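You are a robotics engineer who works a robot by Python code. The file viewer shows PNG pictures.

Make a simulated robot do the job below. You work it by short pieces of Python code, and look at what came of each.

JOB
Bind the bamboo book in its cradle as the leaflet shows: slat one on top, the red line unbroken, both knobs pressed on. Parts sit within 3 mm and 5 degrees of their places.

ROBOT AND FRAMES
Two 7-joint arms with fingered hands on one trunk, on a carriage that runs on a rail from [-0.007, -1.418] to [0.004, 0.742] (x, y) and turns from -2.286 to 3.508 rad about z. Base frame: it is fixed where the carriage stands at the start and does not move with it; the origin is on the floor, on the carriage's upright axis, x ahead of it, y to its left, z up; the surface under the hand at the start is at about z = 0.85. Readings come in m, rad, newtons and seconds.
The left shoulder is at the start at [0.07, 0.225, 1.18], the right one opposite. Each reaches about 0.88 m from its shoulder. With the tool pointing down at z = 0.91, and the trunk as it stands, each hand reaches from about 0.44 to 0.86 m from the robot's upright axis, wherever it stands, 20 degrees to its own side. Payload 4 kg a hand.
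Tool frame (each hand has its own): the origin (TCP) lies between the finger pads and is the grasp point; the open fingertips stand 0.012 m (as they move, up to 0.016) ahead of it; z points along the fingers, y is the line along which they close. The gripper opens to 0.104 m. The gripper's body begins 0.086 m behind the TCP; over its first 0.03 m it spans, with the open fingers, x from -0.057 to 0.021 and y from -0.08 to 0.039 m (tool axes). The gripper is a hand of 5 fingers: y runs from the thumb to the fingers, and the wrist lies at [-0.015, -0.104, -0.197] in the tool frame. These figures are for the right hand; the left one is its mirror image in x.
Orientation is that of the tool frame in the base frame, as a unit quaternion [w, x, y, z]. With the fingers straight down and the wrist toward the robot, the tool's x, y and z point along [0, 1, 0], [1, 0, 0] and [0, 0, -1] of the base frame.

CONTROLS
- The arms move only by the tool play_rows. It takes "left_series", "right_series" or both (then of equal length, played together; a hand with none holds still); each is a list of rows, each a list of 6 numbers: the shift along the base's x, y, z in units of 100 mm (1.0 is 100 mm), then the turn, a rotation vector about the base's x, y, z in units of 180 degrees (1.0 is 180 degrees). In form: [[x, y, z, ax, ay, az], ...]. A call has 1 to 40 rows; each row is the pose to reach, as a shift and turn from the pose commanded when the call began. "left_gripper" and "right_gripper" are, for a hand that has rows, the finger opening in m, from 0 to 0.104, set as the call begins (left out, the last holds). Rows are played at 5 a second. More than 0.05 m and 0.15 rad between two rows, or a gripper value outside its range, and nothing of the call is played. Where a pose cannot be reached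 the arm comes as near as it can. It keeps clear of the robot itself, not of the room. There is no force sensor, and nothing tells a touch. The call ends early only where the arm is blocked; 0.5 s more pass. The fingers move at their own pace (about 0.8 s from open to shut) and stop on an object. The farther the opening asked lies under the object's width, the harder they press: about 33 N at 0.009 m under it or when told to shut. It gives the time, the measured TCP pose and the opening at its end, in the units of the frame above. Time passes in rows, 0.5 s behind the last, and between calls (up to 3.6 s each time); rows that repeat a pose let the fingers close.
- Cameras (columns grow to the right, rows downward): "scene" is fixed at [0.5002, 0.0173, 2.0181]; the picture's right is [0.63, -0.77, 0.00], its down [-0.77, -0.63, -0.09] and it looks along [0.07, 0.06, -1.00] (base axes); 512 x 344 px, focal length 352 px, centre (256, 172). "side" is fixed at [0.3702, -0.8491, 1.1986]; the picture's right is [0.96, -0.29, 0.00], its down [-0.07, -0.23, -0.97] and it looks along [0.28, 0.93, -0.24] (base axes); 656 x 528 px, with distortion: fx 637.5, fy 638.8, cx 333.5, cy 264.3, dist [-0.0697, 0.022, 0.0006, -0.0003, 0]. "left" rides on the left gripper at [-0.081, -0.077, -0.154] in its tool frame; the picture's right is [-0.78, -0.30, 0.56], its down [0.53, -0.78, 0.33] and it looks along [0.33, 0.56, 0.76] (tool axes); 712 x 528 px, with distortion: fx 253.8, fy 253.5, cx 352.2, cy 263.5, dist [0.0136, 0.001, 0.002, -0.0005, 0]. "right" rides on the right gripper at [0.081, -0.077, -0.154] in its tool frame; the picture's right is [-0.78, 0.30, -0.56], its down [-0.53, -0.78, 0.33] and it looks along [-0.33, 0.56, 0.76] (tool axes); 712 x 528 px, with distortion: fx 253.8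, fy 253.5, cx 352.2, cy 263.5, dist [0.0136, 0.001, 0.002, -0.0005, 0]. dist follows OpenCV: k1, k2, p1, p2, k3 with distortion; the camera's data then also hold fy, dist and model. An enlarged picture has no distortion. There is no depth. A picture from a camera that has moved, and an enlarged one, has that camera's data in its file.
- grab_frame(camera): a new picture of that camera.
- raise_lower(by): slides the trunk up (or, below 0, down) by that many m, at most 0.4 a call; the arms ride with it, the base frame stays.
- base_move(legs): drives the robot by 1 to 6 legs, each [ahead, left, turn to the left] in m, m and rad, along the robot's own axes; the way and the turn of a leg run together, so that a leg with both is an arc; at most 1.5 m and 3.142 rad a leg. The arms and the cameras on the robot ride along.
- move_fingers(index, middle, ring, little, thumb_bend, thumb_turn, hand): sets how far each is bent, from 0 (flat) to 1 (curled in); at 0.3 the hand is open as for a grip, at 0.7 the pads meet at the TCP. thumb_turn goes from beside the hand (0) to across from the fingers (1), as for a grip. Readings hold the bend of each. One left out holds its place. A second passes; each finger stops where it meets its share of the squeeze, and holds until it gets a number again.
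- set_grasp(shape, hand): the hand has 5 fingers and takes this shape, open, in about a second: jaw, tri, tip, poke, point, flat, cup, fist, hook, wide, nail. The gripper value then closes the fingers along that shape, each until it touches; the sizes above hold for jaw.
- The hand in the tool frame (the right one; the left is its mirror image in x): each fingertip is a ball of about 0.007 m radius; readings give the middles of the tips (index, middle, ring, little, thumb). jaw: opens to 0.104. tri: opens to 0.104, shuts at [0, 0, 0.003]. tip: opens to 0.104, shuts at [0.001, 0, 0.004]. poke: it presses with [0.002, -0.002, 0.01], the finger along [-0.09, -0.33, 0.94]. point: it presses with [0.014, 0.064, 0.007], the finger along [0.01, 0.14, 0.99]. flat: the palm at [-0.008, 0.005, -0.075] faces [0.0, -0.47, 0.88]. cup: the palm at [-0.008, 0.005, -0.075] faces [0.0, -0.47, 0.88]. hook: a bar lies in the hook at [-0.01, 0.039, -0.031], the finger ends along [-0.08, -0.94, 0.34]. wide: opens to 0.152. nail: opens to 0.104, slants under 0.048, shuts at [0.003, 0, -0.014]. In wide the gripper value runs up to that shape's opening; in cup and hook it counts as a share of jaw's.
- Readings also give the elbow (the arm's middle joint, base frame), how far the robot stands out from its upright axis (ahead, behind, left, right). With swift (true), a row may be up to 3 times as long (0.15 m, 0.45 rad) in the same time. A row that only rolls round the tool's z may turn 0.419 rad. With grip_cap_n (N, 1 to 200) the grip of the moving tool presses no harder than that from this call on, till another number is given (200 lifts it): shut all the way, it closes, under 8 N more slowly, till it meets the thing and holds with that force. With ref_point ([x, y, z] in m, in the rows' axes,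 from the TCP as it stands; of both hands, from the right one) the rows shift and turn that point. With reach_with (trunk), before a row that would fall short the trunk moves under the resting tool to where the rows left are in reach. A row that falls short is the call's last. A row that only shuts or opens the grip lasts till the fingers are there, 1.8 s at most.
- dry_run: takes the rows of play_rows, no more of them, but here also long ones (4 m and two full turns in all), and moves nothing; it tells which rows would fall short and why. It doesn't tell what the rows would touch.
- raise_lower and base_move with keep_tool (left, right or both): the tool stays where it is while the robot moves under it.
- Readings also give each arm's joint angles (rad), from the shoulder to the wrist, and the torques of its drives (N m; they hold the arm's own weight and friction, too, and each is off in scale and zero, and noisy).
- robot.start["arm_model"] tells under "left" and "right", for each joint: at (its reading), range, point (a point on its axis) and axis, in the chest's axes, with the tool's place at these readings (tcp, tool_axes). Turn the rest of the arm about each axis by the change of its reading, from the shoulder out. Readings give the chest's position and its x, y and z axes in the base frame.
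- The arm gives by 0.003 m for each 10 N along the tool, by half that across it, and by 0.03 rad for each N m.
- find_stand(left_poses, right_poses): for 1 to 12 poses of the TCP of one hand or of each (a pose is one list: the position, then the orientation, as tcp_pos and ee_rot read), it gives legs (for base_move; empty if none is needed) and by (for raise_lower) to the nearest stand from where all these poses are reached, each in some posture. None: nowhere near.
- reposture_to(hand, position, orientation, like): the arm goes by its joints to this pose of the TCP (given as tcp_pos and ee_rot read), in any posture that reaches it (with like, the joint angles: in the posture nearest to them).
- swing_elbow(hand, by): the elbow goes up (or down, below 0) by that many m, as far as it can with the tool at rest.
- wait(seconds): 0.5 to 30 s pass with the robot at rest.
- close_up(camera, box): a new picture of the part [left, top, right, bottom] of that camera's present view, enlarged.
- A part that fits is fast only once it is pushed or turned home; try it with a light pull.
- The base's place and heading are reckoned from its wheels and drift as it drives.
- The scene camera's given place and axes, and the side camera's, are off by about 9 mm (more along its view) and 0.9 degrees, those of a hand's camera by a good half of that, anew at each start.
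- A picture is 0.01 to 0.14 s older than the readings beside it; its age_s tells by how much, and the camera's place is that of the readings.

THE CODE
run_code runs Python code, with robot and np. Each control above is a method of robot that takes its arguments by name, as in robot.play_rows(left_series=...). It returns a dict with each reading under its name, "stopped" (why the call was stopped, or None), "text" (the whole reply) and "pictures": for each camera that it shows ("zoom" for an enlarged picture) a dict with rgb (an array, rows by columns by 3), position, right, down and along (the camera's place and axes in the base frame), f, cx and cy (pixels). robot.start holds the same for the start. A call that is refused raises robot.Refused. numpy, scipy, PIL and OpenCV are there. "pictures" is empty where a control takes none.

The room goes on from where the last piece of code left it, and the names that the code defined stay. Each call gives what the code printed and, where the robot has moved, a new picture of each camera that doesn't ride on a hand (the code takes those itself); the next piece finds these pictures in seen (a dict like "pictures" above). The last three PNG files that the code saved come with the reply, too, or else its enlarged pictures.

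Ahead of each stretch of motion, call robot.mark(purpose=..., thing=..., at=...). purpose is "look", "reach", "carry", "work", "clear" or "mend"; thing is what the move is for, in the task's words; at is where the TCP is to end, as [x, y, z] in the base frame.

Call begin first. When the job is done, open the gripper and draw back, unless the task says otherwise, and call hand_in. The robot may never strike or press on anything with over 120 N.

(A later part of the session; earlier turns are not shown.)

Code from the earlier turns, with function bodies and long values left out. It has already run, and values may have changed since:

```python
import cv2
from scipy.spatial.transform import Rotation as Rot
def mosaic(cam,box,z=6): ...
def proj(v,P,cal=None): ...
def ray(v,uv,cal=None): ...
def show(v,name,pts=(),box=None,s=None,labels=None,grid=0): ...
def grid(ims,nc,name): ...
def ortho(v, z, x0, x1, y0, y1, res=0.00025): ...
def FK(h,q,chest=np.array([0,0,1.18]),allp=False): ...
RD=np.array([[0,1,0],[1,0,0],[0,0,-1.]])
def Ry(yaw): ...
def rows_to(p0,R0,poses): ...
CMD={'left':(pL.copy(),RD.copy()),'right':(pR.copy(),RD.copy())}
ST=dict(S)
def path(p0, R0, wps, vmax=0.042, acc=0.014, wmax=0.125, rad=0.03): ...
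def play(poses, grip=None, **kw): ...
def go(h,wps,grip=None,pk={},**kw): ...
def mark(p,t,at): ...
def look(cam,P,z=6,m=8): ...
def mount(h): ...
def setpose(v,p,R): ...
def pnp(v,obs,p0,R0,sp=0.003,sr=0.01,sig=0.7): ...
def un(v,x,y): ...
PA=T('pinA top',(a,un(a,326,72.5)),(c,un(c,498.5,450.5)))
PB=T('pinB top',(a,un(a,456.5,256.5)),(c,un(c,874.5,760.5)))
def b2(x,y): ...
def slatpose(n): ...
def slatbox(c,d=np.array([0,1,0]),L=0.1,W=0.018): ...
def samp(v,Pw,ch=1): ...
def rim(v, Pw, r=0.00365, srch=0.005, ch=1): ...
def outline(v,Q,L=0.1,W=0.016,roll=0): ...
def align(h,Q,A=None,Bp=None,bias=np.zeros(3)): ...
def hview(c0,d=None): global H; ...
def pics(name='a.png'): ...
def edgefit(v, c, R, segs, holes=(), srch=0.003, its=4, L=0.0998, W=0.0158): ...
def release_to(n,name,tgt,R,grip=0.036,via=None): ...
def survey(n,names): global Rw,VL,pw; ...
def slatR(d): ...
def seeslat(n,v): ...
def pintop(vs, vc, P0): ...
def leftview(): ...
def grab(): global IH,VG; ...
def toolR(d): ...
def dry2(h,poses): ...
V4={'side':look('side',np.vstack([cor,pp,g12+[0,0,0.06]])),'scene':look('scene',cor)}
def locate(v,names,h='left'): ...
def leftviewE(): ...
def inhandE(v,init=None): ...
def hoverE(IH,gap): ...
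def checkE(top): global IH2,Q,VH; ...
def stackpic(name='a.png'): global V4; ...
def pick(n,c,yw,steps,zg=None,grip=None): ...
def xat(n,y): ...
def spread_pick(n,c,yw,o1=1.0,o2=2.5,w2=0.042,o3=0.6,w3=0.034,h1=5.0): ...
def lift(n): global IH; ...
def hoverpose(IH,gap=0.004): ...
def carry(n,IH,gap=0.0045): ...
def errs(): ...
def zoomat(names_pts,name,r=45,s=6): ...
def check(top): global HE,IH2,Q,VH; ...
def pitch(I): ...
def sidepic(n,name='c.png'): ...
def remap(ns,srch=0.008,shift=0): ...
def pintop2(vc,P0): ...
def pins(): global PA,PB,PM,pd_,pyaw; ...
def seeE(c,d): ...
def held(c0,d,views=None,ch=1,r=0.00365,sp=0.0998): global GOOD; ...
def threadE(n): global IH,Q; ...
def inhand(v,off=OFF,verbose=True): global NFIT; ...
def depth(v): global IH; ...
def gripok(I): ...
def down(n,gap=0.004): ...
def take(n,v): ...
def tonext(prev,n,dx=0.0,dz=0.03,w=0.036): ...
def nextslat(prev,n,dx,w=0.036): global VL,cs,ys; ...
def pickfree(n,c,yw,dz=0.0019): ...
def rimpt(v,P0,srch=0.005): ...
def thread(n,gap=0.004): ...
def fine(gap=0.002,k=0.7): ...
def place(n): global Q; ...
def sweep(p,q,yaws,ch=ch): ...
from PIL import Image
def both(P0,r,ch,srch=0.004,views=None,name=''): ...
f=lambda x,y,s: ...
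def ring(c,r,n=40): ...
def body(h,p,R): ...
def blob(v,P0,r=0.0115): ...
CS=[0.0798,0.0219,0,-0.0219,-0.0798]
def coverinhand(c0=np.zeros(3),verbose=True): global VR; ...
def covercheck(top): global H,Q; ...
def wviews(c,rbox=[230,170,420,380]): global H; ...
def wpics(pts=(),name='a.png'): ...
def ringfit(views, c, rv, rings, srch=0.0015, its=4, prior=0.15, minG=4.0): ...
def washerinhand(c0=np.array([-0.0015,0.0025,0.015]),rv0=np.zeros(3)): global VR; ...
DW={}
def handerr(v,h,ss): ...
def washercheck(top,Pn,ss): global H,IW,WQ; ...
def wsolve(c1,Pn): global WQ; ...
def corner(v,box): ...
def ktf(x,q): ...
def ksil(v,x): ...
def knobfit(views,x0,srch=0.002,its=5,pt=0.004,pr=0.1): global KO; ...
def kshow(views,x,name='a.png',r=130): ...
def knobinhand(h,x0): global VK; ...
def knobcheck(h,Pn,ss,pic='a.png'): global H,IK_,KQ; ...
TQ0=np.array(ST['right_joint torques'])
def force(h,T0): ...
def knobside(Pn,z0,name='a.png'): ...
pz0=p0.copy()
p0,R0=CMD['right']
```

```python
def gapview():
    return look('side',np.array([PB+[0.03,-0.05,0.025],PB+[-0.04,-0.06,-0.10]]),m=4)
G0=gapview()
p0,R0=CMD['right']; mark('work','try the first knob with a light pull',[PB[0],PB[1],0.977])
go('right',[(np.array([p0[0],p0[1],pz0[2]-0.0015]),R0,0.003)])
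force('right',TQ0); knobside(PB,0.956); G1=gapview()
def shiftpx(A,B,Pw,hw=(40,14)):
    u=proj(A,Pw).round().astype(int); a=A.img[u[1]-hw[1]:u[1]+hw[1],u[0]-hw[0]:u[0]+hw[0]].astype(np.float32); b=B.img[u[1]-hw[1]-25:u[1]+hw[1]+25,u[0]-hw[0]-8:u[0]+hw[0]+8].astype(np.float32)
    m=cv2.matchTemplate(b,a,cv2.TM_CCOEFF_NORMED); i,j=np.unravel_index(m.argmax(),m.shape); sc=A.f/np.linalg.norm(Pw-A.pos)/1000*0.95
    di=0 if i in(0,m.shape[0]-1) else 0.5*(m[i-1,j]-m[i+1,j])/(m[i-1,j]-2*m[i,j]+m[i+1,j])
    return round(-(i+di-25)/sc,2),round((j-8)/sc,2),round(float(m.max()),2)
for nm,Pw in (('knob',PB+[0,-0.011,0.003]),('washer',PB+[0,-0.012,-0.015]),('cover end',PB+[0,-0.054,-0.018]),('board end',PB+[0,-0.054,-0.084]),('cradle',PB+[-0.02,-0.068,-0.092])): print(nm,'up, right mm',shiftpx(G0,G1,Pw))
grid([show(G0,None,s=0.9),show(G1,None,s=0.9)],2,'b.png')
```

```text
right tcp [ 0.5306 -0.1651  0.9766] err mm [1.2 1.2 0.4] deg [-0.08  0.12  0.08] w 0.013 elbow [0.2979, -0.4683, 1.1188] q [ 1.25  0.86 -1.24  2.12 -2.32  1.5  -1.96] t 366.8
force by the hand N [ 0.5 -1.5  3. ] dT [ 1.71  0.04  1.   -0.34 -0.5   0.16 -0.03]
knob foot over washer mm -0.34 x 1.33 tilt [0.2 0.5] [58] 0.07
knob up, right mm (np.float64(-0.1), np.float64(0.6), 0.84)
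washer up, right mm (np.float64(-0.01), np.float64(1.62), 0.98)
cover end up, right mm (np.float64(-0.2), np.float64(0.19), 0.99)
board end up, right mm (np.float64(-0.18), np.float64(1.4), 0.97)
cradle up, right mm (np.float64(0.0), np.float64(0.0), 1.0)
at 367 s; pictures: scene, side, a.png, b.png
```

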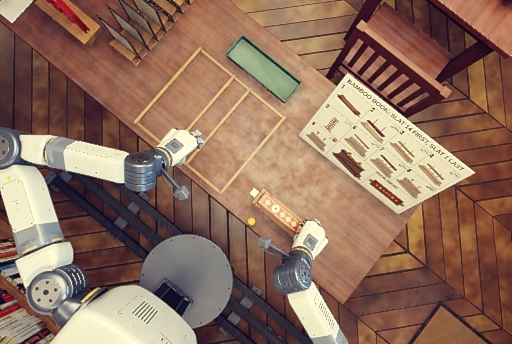

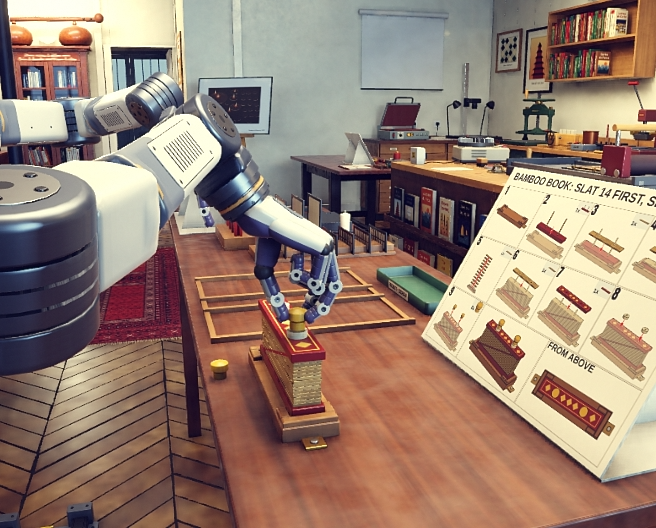

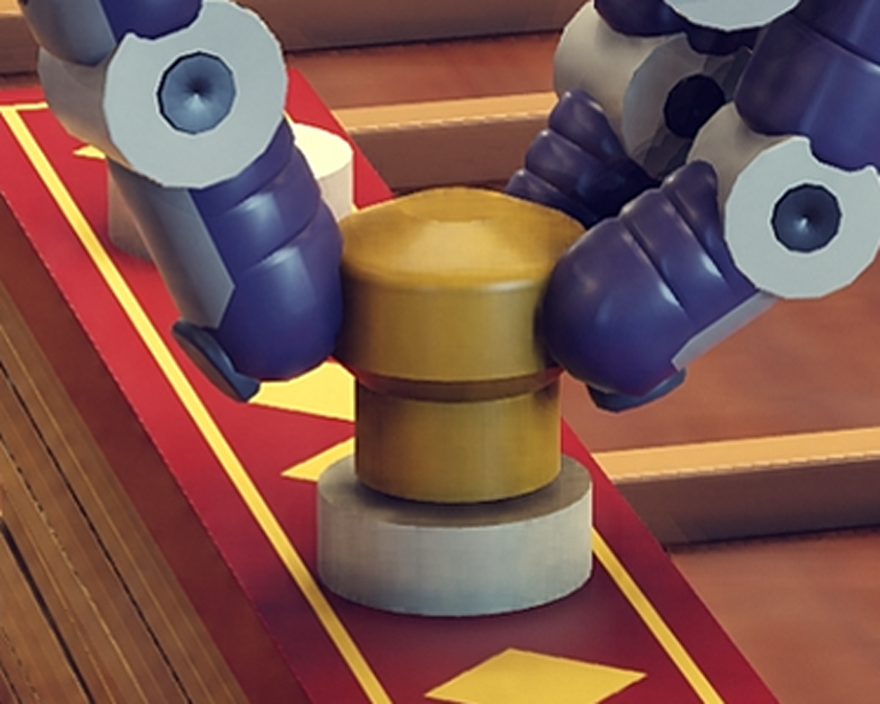

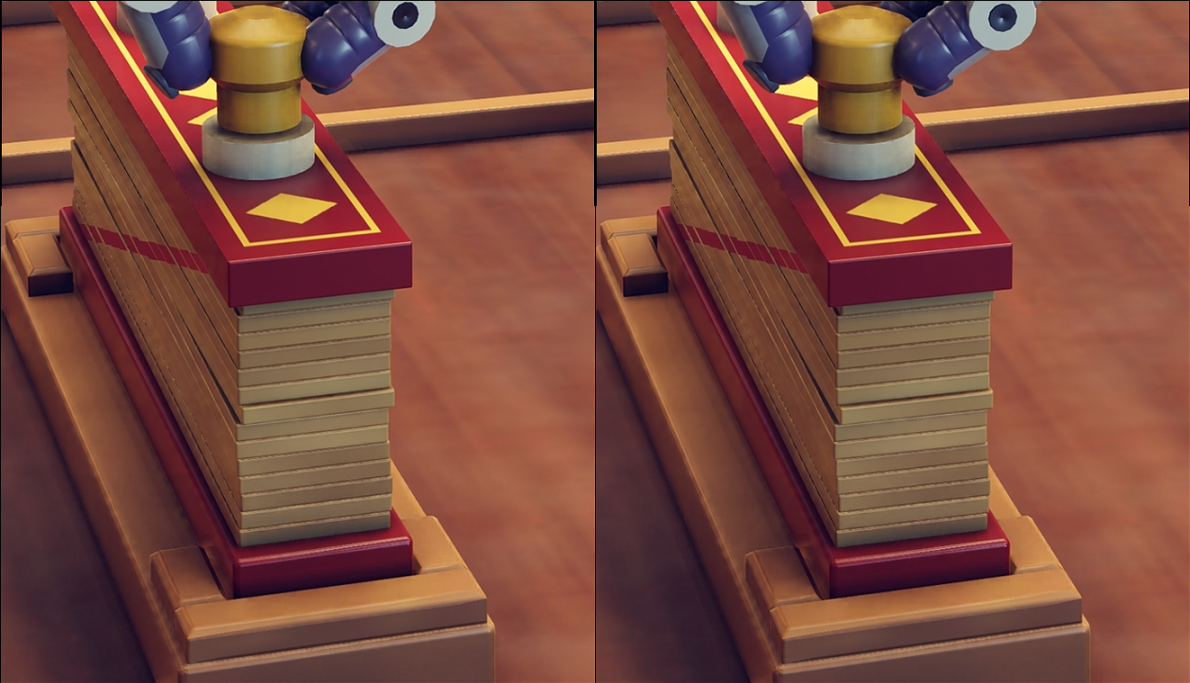

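```python
vc=V4['scene']
im=ortho(vc,0.879,0.485,0.572,-0.255,0.03,res=0.0002); Image.fromarray(im).save('c.png')
p0,R0=CMD['right']
go('right',[(p0+[-0.0005,0,0.0028],R0,0.002)])
force('right',TQ0); knobside(PB,0.956); G2=gapview()
for nm,Pw in (('knob',PB+[0,-0.011,0.003]),('washer',PB+[0,-0.012,-0.015]),('cover end',PB+[0,-0.054,-0.018]),('board end',PB+[0,-0.054,-0.084]),('cradle',PB+[-0.02,-0.068,-0.092])): print(nm,'up, right mm',shiftpx(G1,G2,Pw))
grid([show(G1,None,s=0.9),show(G2,None,s=0.9)],2,'b.png')
```

```text
right tcp [ 0.531  -0.1661  0.9795] err mm [2.1 0.2 0.5] deg [-0.08  0.12  0.08] w 0.0125 elbow [0.2974, -0.4705, 1.1195] q [ 1.26  0.86 -1.24  2.12 -2.31  1.51 -1.96] t 367.6
force by the hand N [-0.6 -1.4  5.1] dT [ 3.   -0.25  1.53 -0.34 -0.43  0.12  0.02]
knob foot over washer mm 3.0 x 3.48 tilt [-0.3  2.5] [53] 0.11
knob up, right mm (np.float64(3.78), np.float64(0.4), 0.87)
washer up, right mm (np.float64(3.49), np.float64(1.62), 0.94)
cover end up, right mm (np.float64(4.04), np.float64(-1.15), 0.87)
board end up, right mm (np.float64(3.83), np.float64(1.0), 0.86)
cradle up, right mm (np.float64(-0.0), np.float64(0.0), 1.0)
at 368 s; pictures: scene, side, c.png, a.png, b.png
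```

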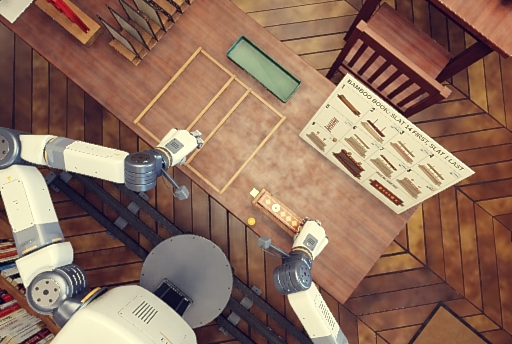

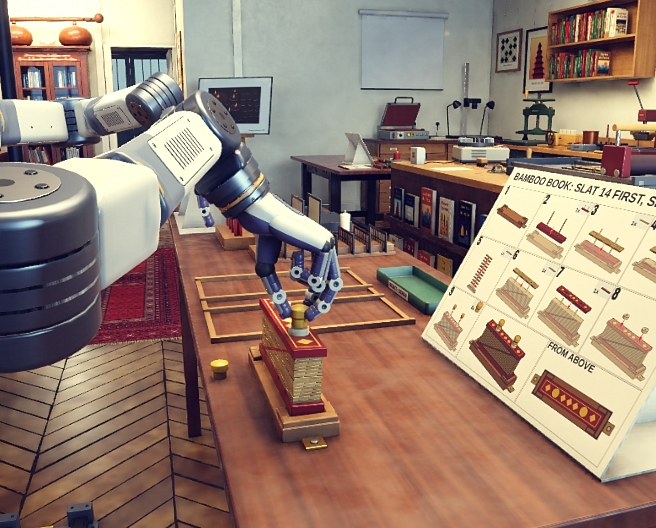

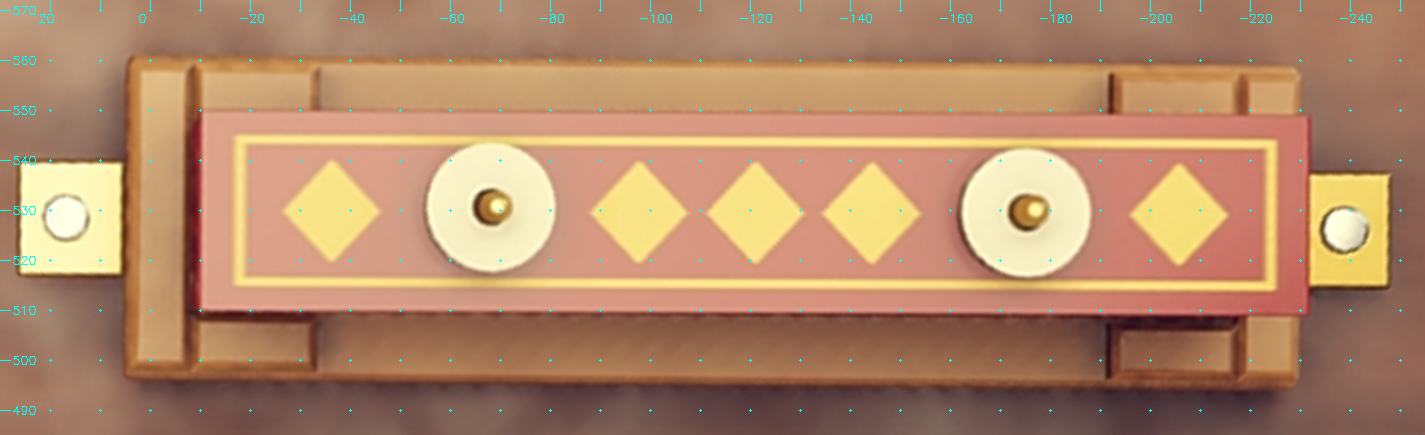

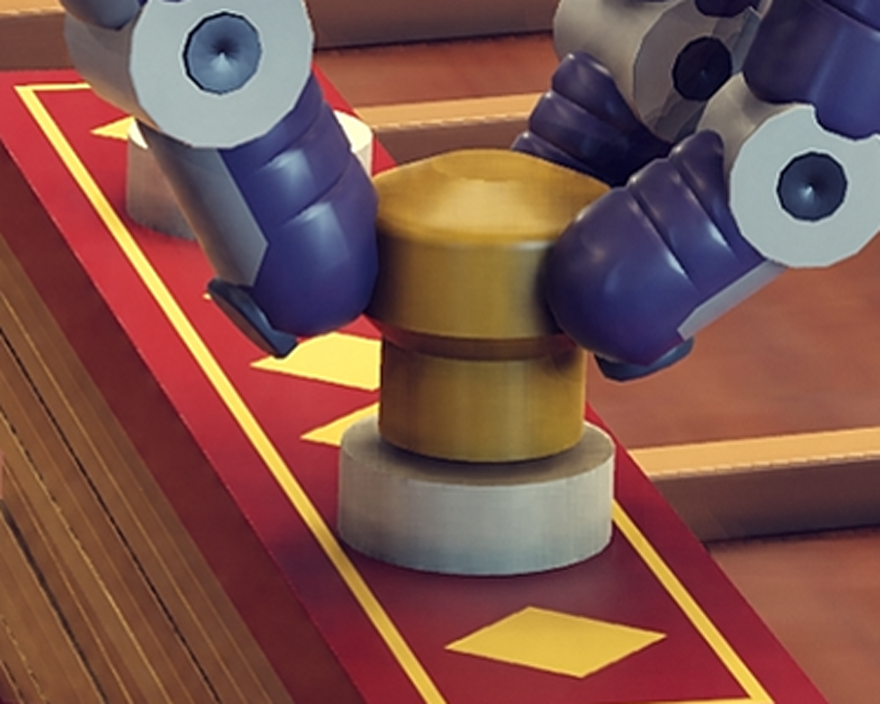

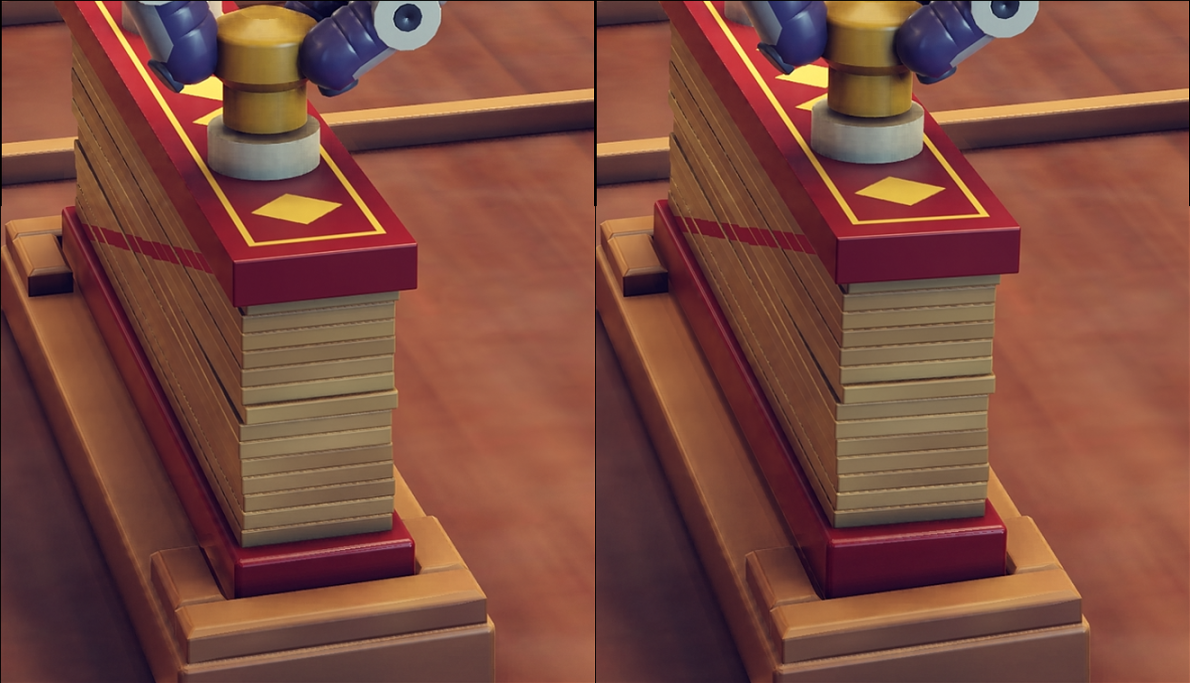

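```python
p0,R0=CMD['right']; mark('work','set the book back down after the light pull',[PB[0],PB[1],0.975])
go('right',[(p0+[-0.0026,0,-0.0025],R0,0.002,0.001),(p0+[-0.0026,0,-0.0058],R0,0.002)])
force('right',TQ0); knobside(PB,0.955); G3=gapview()
for nm,Pw in (('washer',PB+[0,-0.012,-0.015]),('cover end',PB+[0,-0.054,-0.018]),('board end',PB+[0,-0.054,-0.084]),('cradle',PB+[-0.02,-0.068,-0.092])): print(nm,'up, right mm',shiftpx(G0,G3,Pw))
grid([show(G0,None,s=0.9),show(G3,None,s=0.9)],2,'b.png')
```

```text
right tcp [ 0.5294 -0.1676  0.9749] err mm [ 3.1 -1.3  1.7] deg [-0.16 -0.12 -0.16] w 0.0136 elbow [0.2963, -0.4703, 1.1179] q [ 1.25  0.87 -1.24  2.13 -2.32  1.5  -1.95] t 369.0
force by the hand N [-1.   1.3 -1.4] dT [-0.1  -1.53 -0.81 -0.16  0.49 -0.13 -0.04]
knob foot over washer mm -0.31 x 0.08 tilt [ 0.3 -0.4] [61] 0.06
washer up, right mm (np.float64(-0.19), np.float64(0.0), 0.99)
cover end up, right mm (np.float64(-0.19), np.float64(0.19), 1.0)
board end up, right mm (np.float64(-0.19), np.float64(0.6), 0.99)
cradle up, right mm (np.float64(-0.0), np.float64(0.0), 1.0)
at 369 s; pictures: scene, side, a.png, b.png
```

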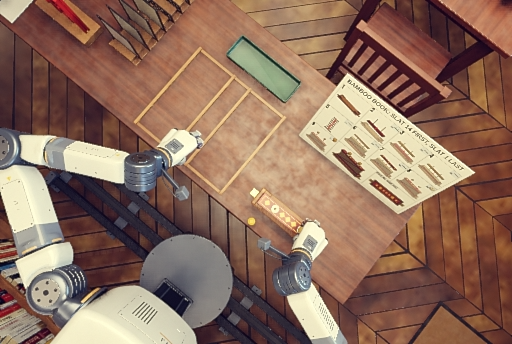

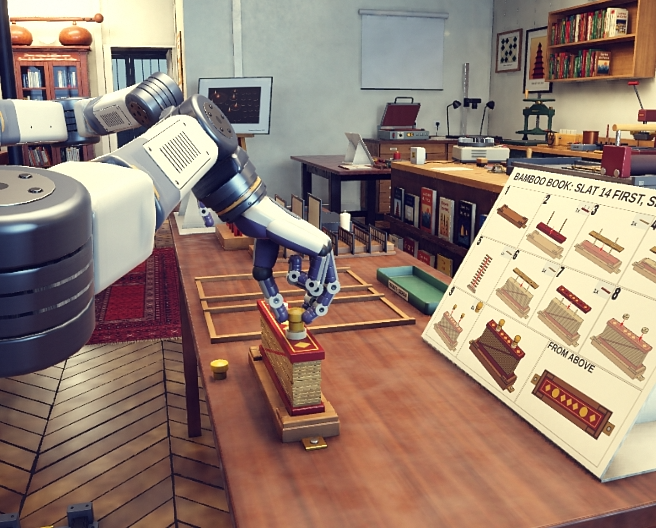

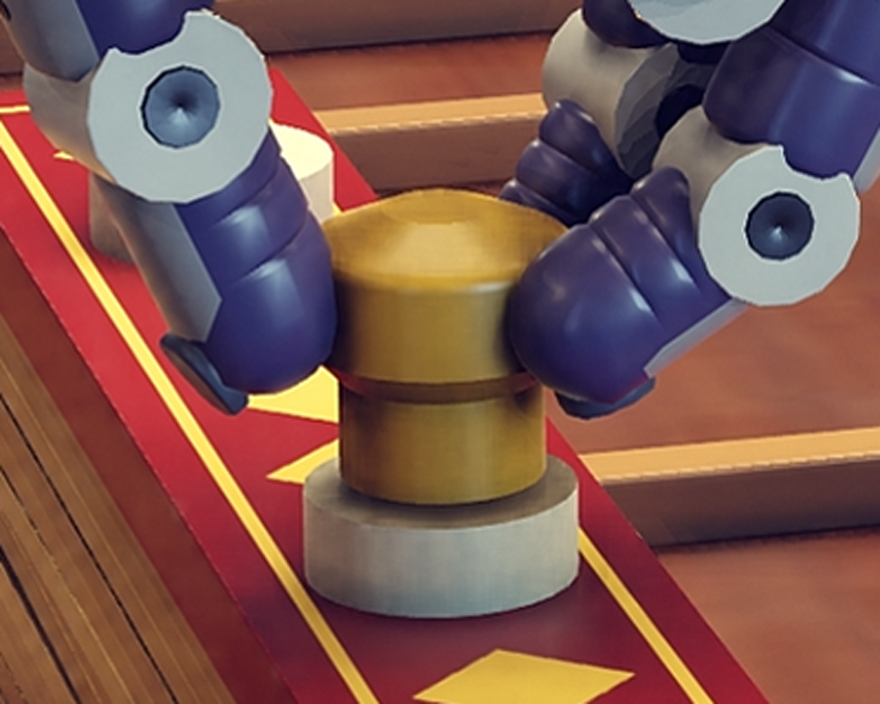

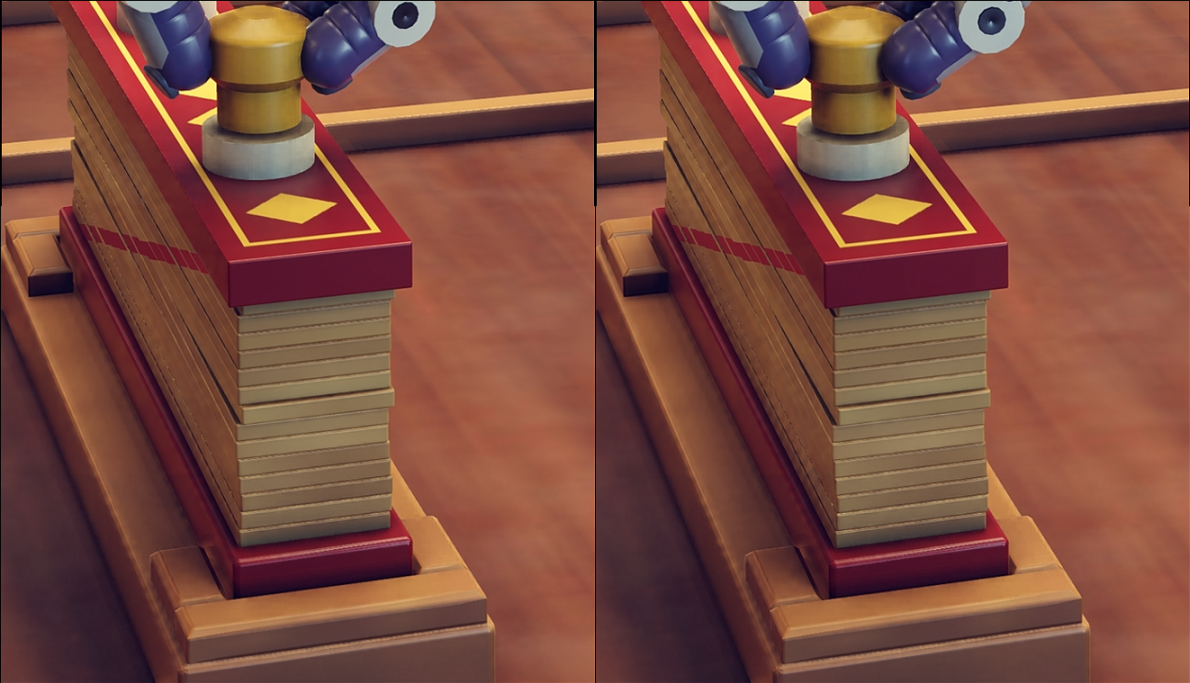

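```python
k0=np.array([0.451,-0.035,0.849]); vs1=look('side',np.array([k0+[0.02,0,0.03],k0-[0.02,0,0.005]]))
x,n,e=knobfit({'c':V4['scene'],'s':vs1},np.array([*k0,0,0]),srch=0.004,pr=0.002); print(x,n,e); kshow({'c':V4['scene'],'s':vs1},x,r=80); K1=x[:3].copy()
R1k=Ry(60); gk=K1+[0,0,0.0198]-R1k[:,1]*0.0002
pl,Rl=CMD['left']; pr,Rr=CMD['right']
Rp=[CMD['right']]*2+path(pr,Rr,[(pr+[0,0,0.045],Rr,0.025,0.025),(np.array([0.56,-0.40,1.08]),Ry(0),None)])
L=[CMD['left']]*7+path(pl,Rl,[(np.array([0.445,0.04,1.0]),Ry(40),None,0.06),(gk+[-0.004,0.004,0.075],R1k,None,0.02),(gk+[0,0,0.03],R1k,0.02)])
N=max(len(L),len(Rp)); Lx=L+[L[-1]]*(N-len(L)); Rx=Rp+[Rp[-1]]*(N-len(Rp))
print(N,[round(float(np.linalg.norm(body('left',*a)[:,None]-body('right',*b)[None],axis=2).min()),2) for a,b in zip(Lx,Rx)])
hovA=PA+[0,0,0.024]
dry2('left',L[7::3]+[L[-1],(gk,R1k),(gk+[0,0,0.13],R1k),(hovA+[0,0,0.03],Ry(0)),(hovA-[0,0,0.02],Ry(0))])
```

```text
[ 0.4509 -0.0348  0.8492 -0.0002  0.0001] [74, 63] 0.46252244715887125
20 [0.24, 0.24, 0.24, 0.24, 0.25, 0.29, 0.33, 0.36, 0.38, 0.38, 0.36, 0.33, 0.29, 0.26, 0.24, 0.23, 0.23, 0.24, 0.25, 0.25]
left hand would fall short: row 8, 9 (row 8: the arm would meet the other arm; short by 0.057 m and 0.0 rad; another posture of the arm reaches the last pose; with reach_with the robot looks for a place from which the rows are in reach)
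left fingertips at the last pose, as now bent (base frame): [[0.555, -0.072, 0.962], [0.555, -0.056, 0.963], [0.52, -0.039, 1.023], [0.519, -0.027, 1.029], [0.5, -0.064, 0.964]]
at 369 s; pictures: scene, side, a.png
```

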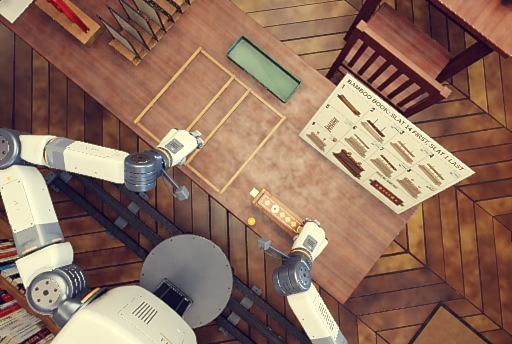

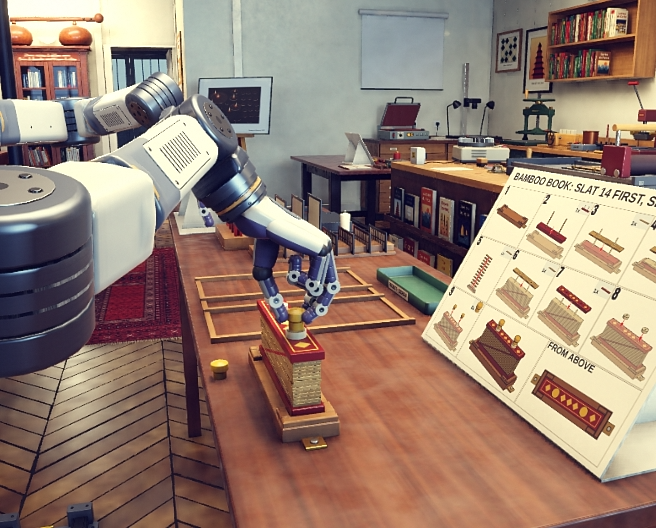

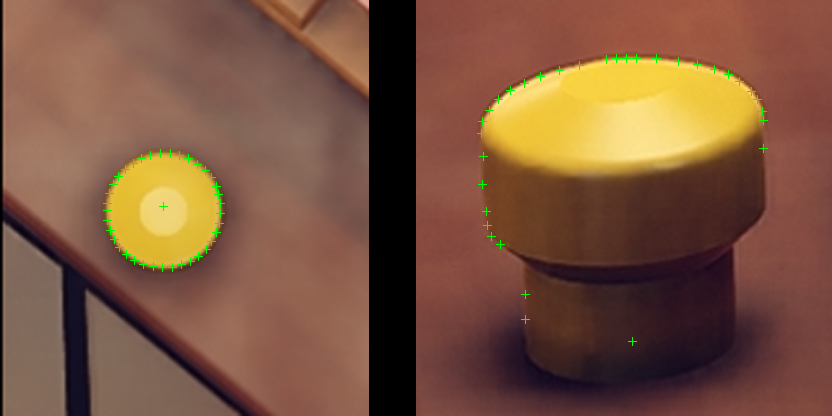

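```python
Rp=[CMD['right']]*2+path(pr,Rr,[(pr+[0,0,0.045],Rr,0.025,0.025),(np.array([0.60,-0.38,1.13]),Ry(0),None)])
N=max(len(L),len(Rp)); Lx=L+[L[-1]]*(N-len(L)); Rx=Rp+[Rp[-1]]*(N-len(Rp))
r=robot.dry_run(left_series=[[float(c) for c in x] for x in rows_to(*CMD['left'],Lx)],right_series=[[float(c) for c in x] for x in rows_to(*CMD['right'],Rx)]); print(r['text'][:400])
if 'every row is in reach' in r['text']:
    mark('reach','the second knob (left hand), while the right lets go of the first',gk)
    play({'left':Lx,'right':Rx},{'right':0.045})
    kc=K1+[0,0,0.016]
    H={'side':look('side',np.array([kc+[0.07,0,0.08],kc-[0.03,0,0.02]]),m=6),'left':setpose(mosaic('left',[272,170,512,400],5),*CMD['left'])}
    pm,Rm=CMD['left']; tips=np.array(ST['left_fingertips'])[[0,1,4]]@Rm.T+pm; wpics([K1+[0,0,0.024],*tips])
    x,n,e=knobfit({'l':H['left']},np.array([*K1,0,0]),srch=0.004,pr=0.005); print('knob seen at',x,((x[:3]-K1)*1000).round(2),n,e); kshow({'l':H['left']},x,'b.png'); KL=x[:3].copy()
```

```text
every row is in reach
left fingertips at the last pose, as now bent (base frame): [[0.47, -0.016, 0.894], [0.456, -0.008, 0.895], [0.425, -0.029, 0.955], [0.414, -0.024, 0.961], [0.436, -0.06, 0.896]]
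right fingertips at the last pose, as now bent (base frame): [[0.615, -0.37, 1.127], [0.614, -0.39, 1.128], [0.598, -0.405, 1.197], [0.597, -0.417, 1.201], [0.587, -0.379, 1.129]]
left tcp [ 0.4507 -0.0353  0.8976] err mm [-0.1 -0.3 -1.4] deg [ 0.11 -0.03  0.09] w 0.0378 elbow [0.4078, 0.1914, 1.1672] q [ 1.54 -0.04 -1.8   1.66  1.27 -1.95  2.74] t 374.3
right tcp [ 0.6022 -0.38    1.1321] err mm [2.2 0.  2.1] deg [-0.16 -0.    0.16] w 0.0467 elbow [0.2391, -0.5184, 1.186] q [ 1.52  1.1  -1.06  1.64 -1.87  1.46 -2.67] t 374.3
knob seen at [ 0.4522 -0.0353  0.8491  0.      0.0004] [ 1.26 -0.41 -0.1 ] [53] 0.12162073364248341
at 374 s; pictures: scene, side, a.png, b.png
```

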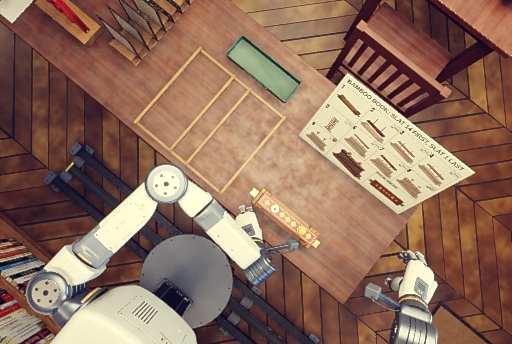

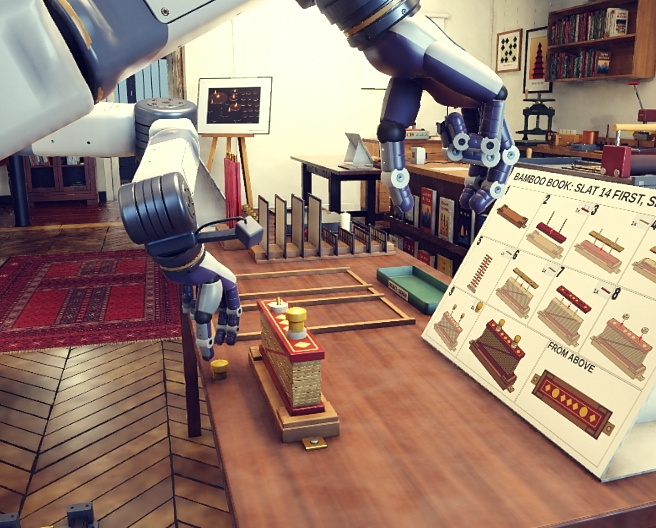

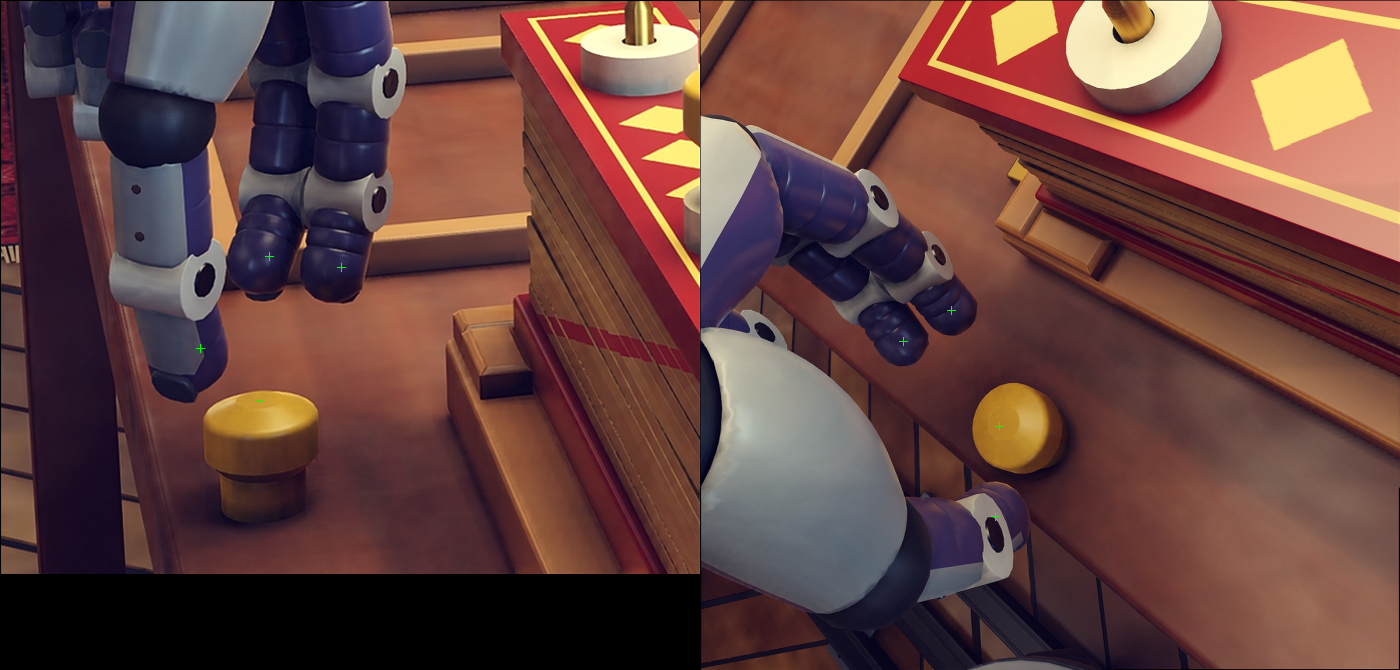

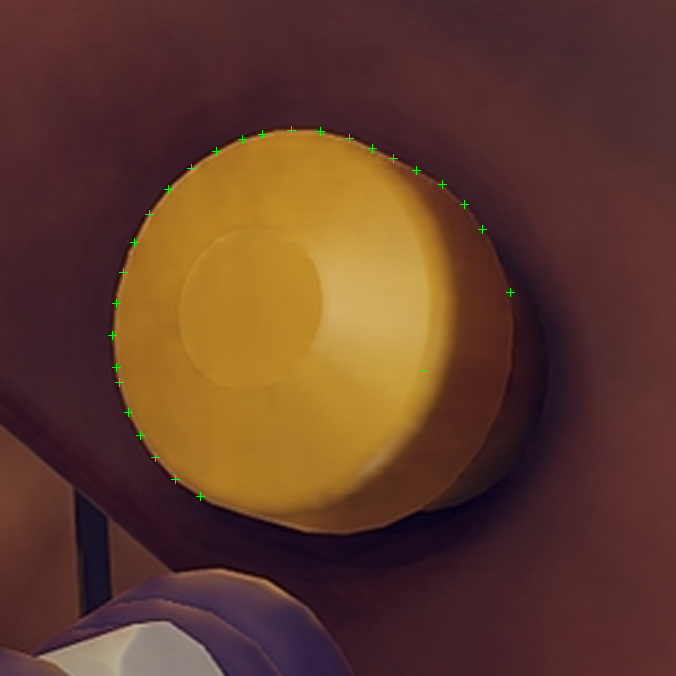

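```python
gk=KL+[0,0,0.0200]
go('left',[(gk+[0,0,0.014],R1k,0.011,0.005),(gk,R1k,0.007)])
IK_=knobinhand('left',[0,0,-0.020,0,0])
if np.linalg.norm(IK_[:2])<0.003 and abs(IK_[2]+0.020)<0.002:
    play({'left':[CMD['left']]*3},{'left':0.0},grip_cap_n=25); print(ST['left_fingertips'])
    IK_=knobinhand('left',IK_)
    if ST['left_gripper_width']>0.008:
        p0,R0=CMD['left']; mark('carry','the second knob onto the far pin',[PA[0],PA[1],0.975])
        go('left',[(p0+[0,0,0.025],R0,0.009)]); print(ST['left_fingertips']); IK_=knobinhand('left',IK_)
pts=np.vstack([ktf(IK_,ring([0,0,0.024],0.005,16)),ktf(IK_,ring([0,0,0.0],0.009,24)),ktf(IK_,ring([0,0,0.0118],0.0117,24))])
show(VK,'a.png',proj(VK,pts),s=1.3)
```

```text
left tcp [ 0.4523 -0.0344  0.8683] err mm [ 0.1  0.9 -0.8] deg [0.14 0.08 0.2 ] w 0.0378 elbow [0.4062, 0.1955, 1.1288] q [ 1.41 -0.03 -1.78  1.63  1.14 -1.98  2.71] t 375.5
knob in hand mm [ -0.11  -0.02 -19.95] [ 1.46 -1.25] [66] 0.18
left tcp [ 0.4518 -0.0345  0.8684] err mm [-0.4  0.8 -0.7] deg [ 0.11 -0.03  0.09] w 0.012 elbow [0.4062, 0.1955, 1.1288] q [ 1.41 -0.03 -1.78  1.63  1.14 -1.98  2.71] t 377.2
[[-0.0094, 0.009, 0.0045], [0.0089, 0.014, 0.0048], [0.0247, -0.0073, -0.0615], [0.0354, -0.0079, -0.0673], [0.0003, -0.0162, 0.0031]]
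knob in hand mm [  0.48   1.38 -18.83] [1.72 0.87] [23] 0.19
left tcp [ 0.4513 -0.0357  0.8939] err mm [-0.9 -0.4 -0.2] deg [ 0.11 -0.03  0.09] w 0.011 elbow [0.4065, 0.195, 1.1526] q [ 1.47 -0.03 -1.77  1.65  1.2  -1.98  2.72] t 378.4
[[-0.0098, 0.0092, 0.0037], [0.0077, 0.014, 0.0034], [0.0253, -0.0035, -0.0657], [0.0375, -0.0065, -0.0697], [0.0003, -0.0162, 0.0031]]
knob in hand mm [  0.71   1.13 -19.52] [1.92 1.67] [55] 0.18
at 378 s; pictures: scene, side, a.png
```

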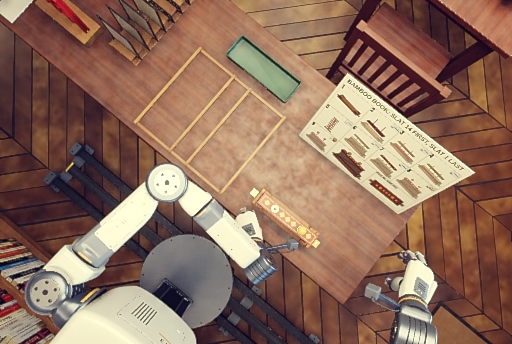

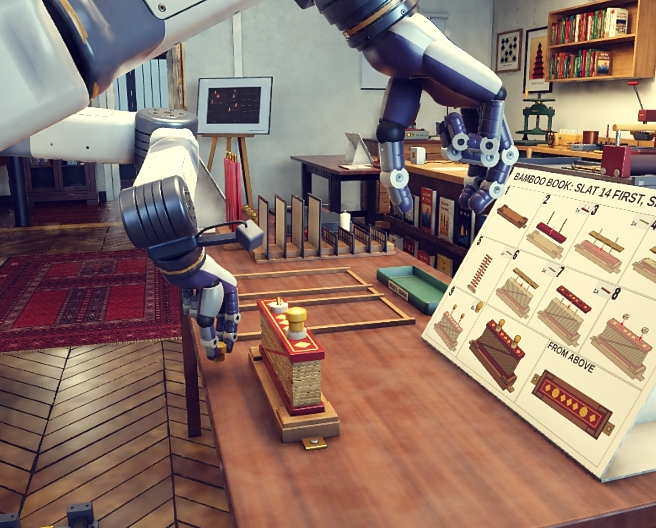

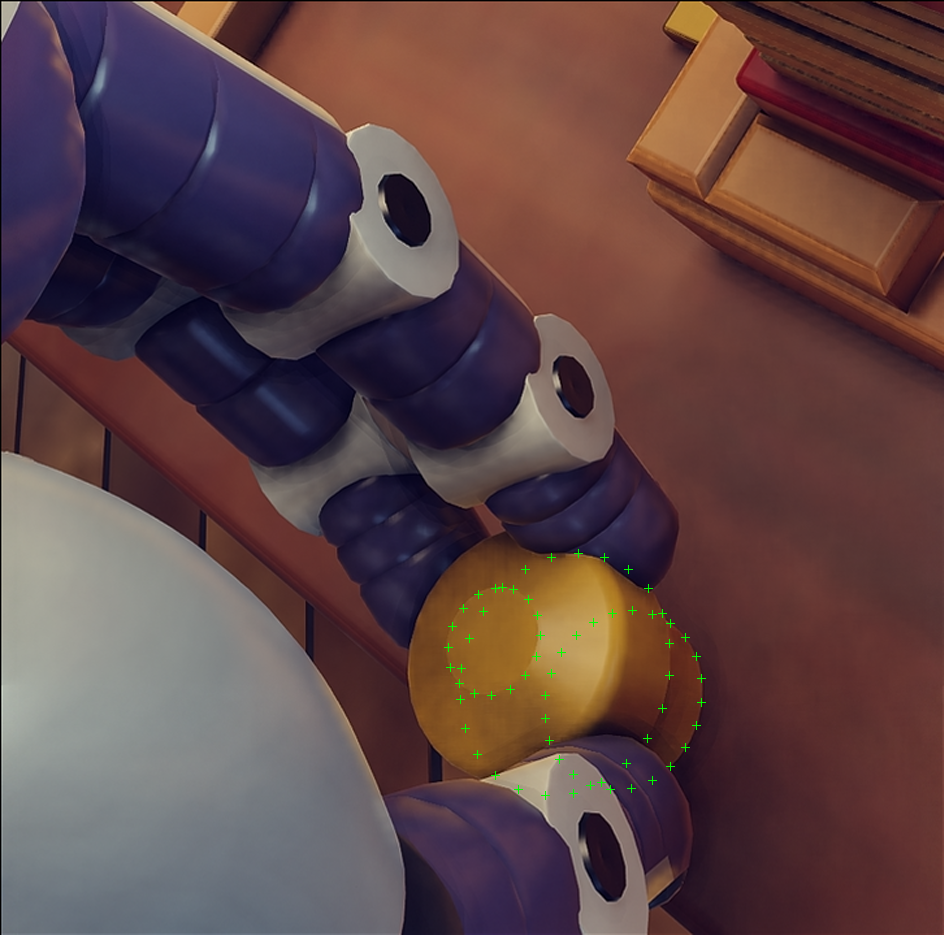

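```python
vc=look('scene',np.array([PA+[0,0.045,0],PB]),m=8); q,a=pintop2(vc,PA); q=q-[0.0002,0,0]; print(((q-PA)*1000).round(2),a)
for s in CS[:4]:
    uv,c,ar=blob(vc,DW[s]); print(s,((c-DW[s])*1000).round(2),round(ar))
    if 175<ar<190: DW[s]=c
if a>60: PA=q
show(vc,'b.png',proj(vc,np.array([PA]+[DW[s] for s in CS[:4]])),s=1.4)
Dm=Rot.from_rotvec([0,-0.02,0]).as_matrix(); Rh=Dm@RD; HL=np.array([-0.0027,0.0007,0.0005])
hov=PA+[0,0,0.004]-Dm@IK_[:3]-HL; p0,R0=CMD['left']
ps=path(p0,R0,[(np.array([0.449,-0.035,0.95]),Ry(50),None,0.02),(np.array([0.465,-0.042,1.015]),Ry(28),None,0.03),(hov+[0,0,0.03],Rh,None,0.016),(hov,Rh,0.009)])
r=robot.dry_run(left_series=[[float(c) for c in x] for x in rows_to(*CMD['left'],ps)]); print(r['text'][:200])
if 'every row is in reach' in r['text']:
    play({'left':ps}); knobcheck('left',PA,CS[1:4]); TQ0=np.array(ST['left_joint torques']); print(TQ0,ST['left_fingertips'])
```

```text
[-0.49 -0.19  0.  ] 102.0448989868164
0.0798 [-0.7 -0.2  0. ] 180
0.0219 [-0.43 -0.21  0.  ] 181
0 [-0.31 -0.21  0.  ] 181
-0.0219 [-0.19 -0.19  0.  ] 181
every row is in reach
left fingertips at the last pose, as now bent (base frame): [[0.538, -0.076, 0.983], [0.543, -0.058, 0.983], [0.523, -0.041, 1.052], [0.521, -0.029, 1.056], [0.513, -0.066, 0.983
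left tcp [ 0.5296 -0.0653  0.9852] err mm [ 0.  0. -1.] deg [-0.16 -0.15 -0.16] w 0.0113 elbow [0.4009, 0.2621, 1.2545] q [ 1.78  0.16 -1.82  1.78  1.05 -1.38  1.74] t 381.7
knob in hand mm [-9.76 -9.11  2.67] [-3.83 17.87] [39] 0.34
pnp n 3 dpos mm [-2.42  0.31  0.9 ] deg [-0.03  0.01  0.13] res px [0.1 0.1 0. ]
by hand cam [-10.61 -10.66  26.38] side at that y [ -8.31 -10.66  23.34] side alone [ -8.39 -11.07  23.46] tilt [-13.6   1.1] [41] 0.4
[15.46  2.07  9.53 -0.4  -1.28 -0.15 -0.15] [[-0.0079, 0.0061, 0.0024], [0.01, 0.0196, 0.0052], [0.0253, -0.0035, -0.0657], [0.0375, -0.0065, -0.0697], [0.0031, -0.0111, 0.0014]]
at 382 s; pictures: scene, side, b.png, a.png
```

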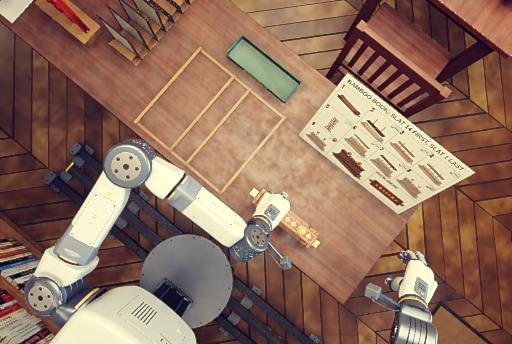

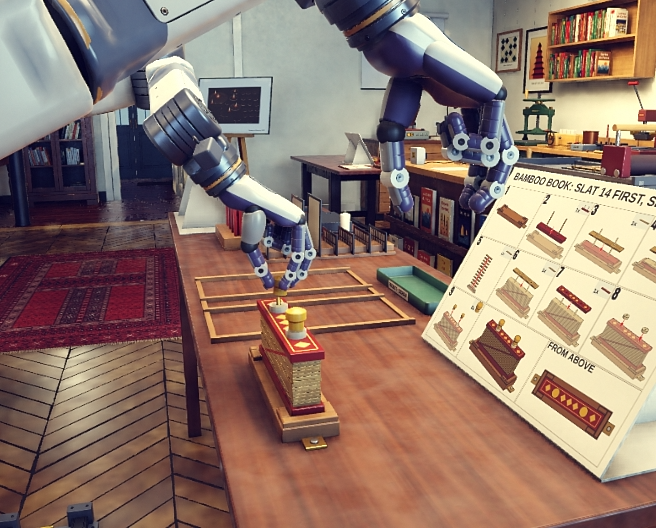

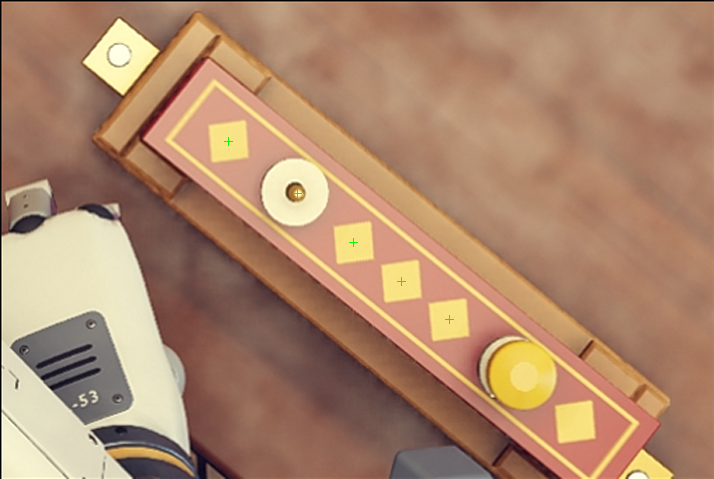

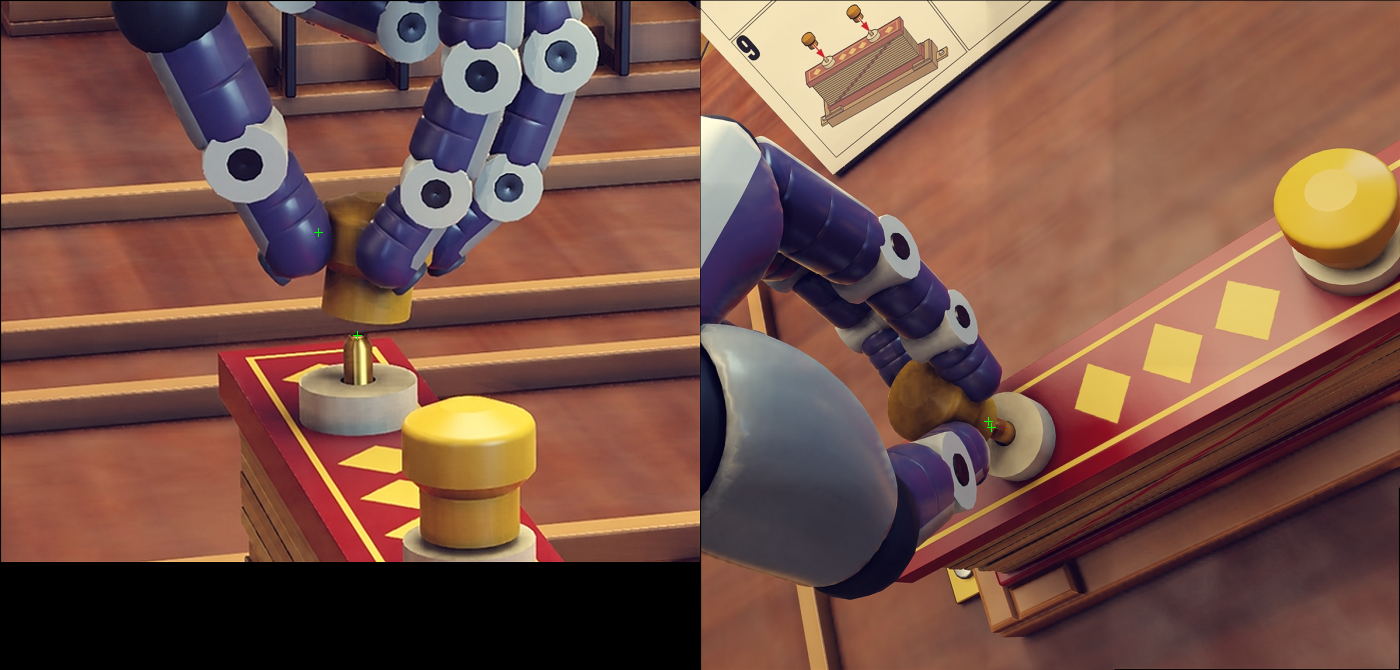

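```python
v=setpose(mosaic('left',[290,225,410,345],6),np.zeros(3),RD); VK=v
vs=look('side',np.array([PA+[0.025,0,0.035],PA-[0.025,0,0.015]]),m=4)
best=[]
for x0 in ([0.0035,0.008,-0.0195,0,0],[0.004,0.006,-0.0195,0,0],[0.004,0.009,-0.019,0,0]):
    x,n,e=knobfit({'h':v},np.array(x0),srch=0.002,pr=0.03); print((x[:3]*1000).round(2),np.degrees(x[3:]).round(2),n,round(e,2)); best.append(x)
IK_=best[0]
pts=np.vstack([ktf(IK_,ring([0,0,0.024],0.005,16)),ktf(IK_,ring([0,0,0.0],0.009,24)),ktf(IK_,ring([0,0,0.0118],0.0117,24))])
show(VK,'a.png',proj(VK,pts),box=[180,350,600,690],s=2.6)
x,n,e=knobfit({'s':vs},np.array([*(PA+[0.0035,0.0065,0.004]),0,0]),srch=0.002,pt=0.002,pr=0.05); print(((x[:3]-PA)*1000).round(2),np.degrees(x[3:]).round(2),n,round(e,2))
pts=np.vstack([ktf(x,ring([0,0,0.024],0.005,16)),ktf(x,ring([0,0,0.0],0.009,24)),ktf(x,ring([0,0,0.0118],0.0117,24))]); u=proj(vs,PA)
show(vs,'b.png',proj(vs,pts),box=[u[0]-130,u[1]-190,u[0]+170,u[1]+70],s=3.4)
```

```text
[  3.74   5.89 -21.1 ] [-0.18 11.45] [42] 0.17
[  3.73   5.9  -21.16] [-0.35 11.63] [42] 0.16
[  5.83   9.88 -20.83] [-0.04 -0.56] [16] 0.56
[3.06 6.34 2.87] [0.66 8.27] [51] 0.06
at 382 s; pictures: a.png, b.png
```

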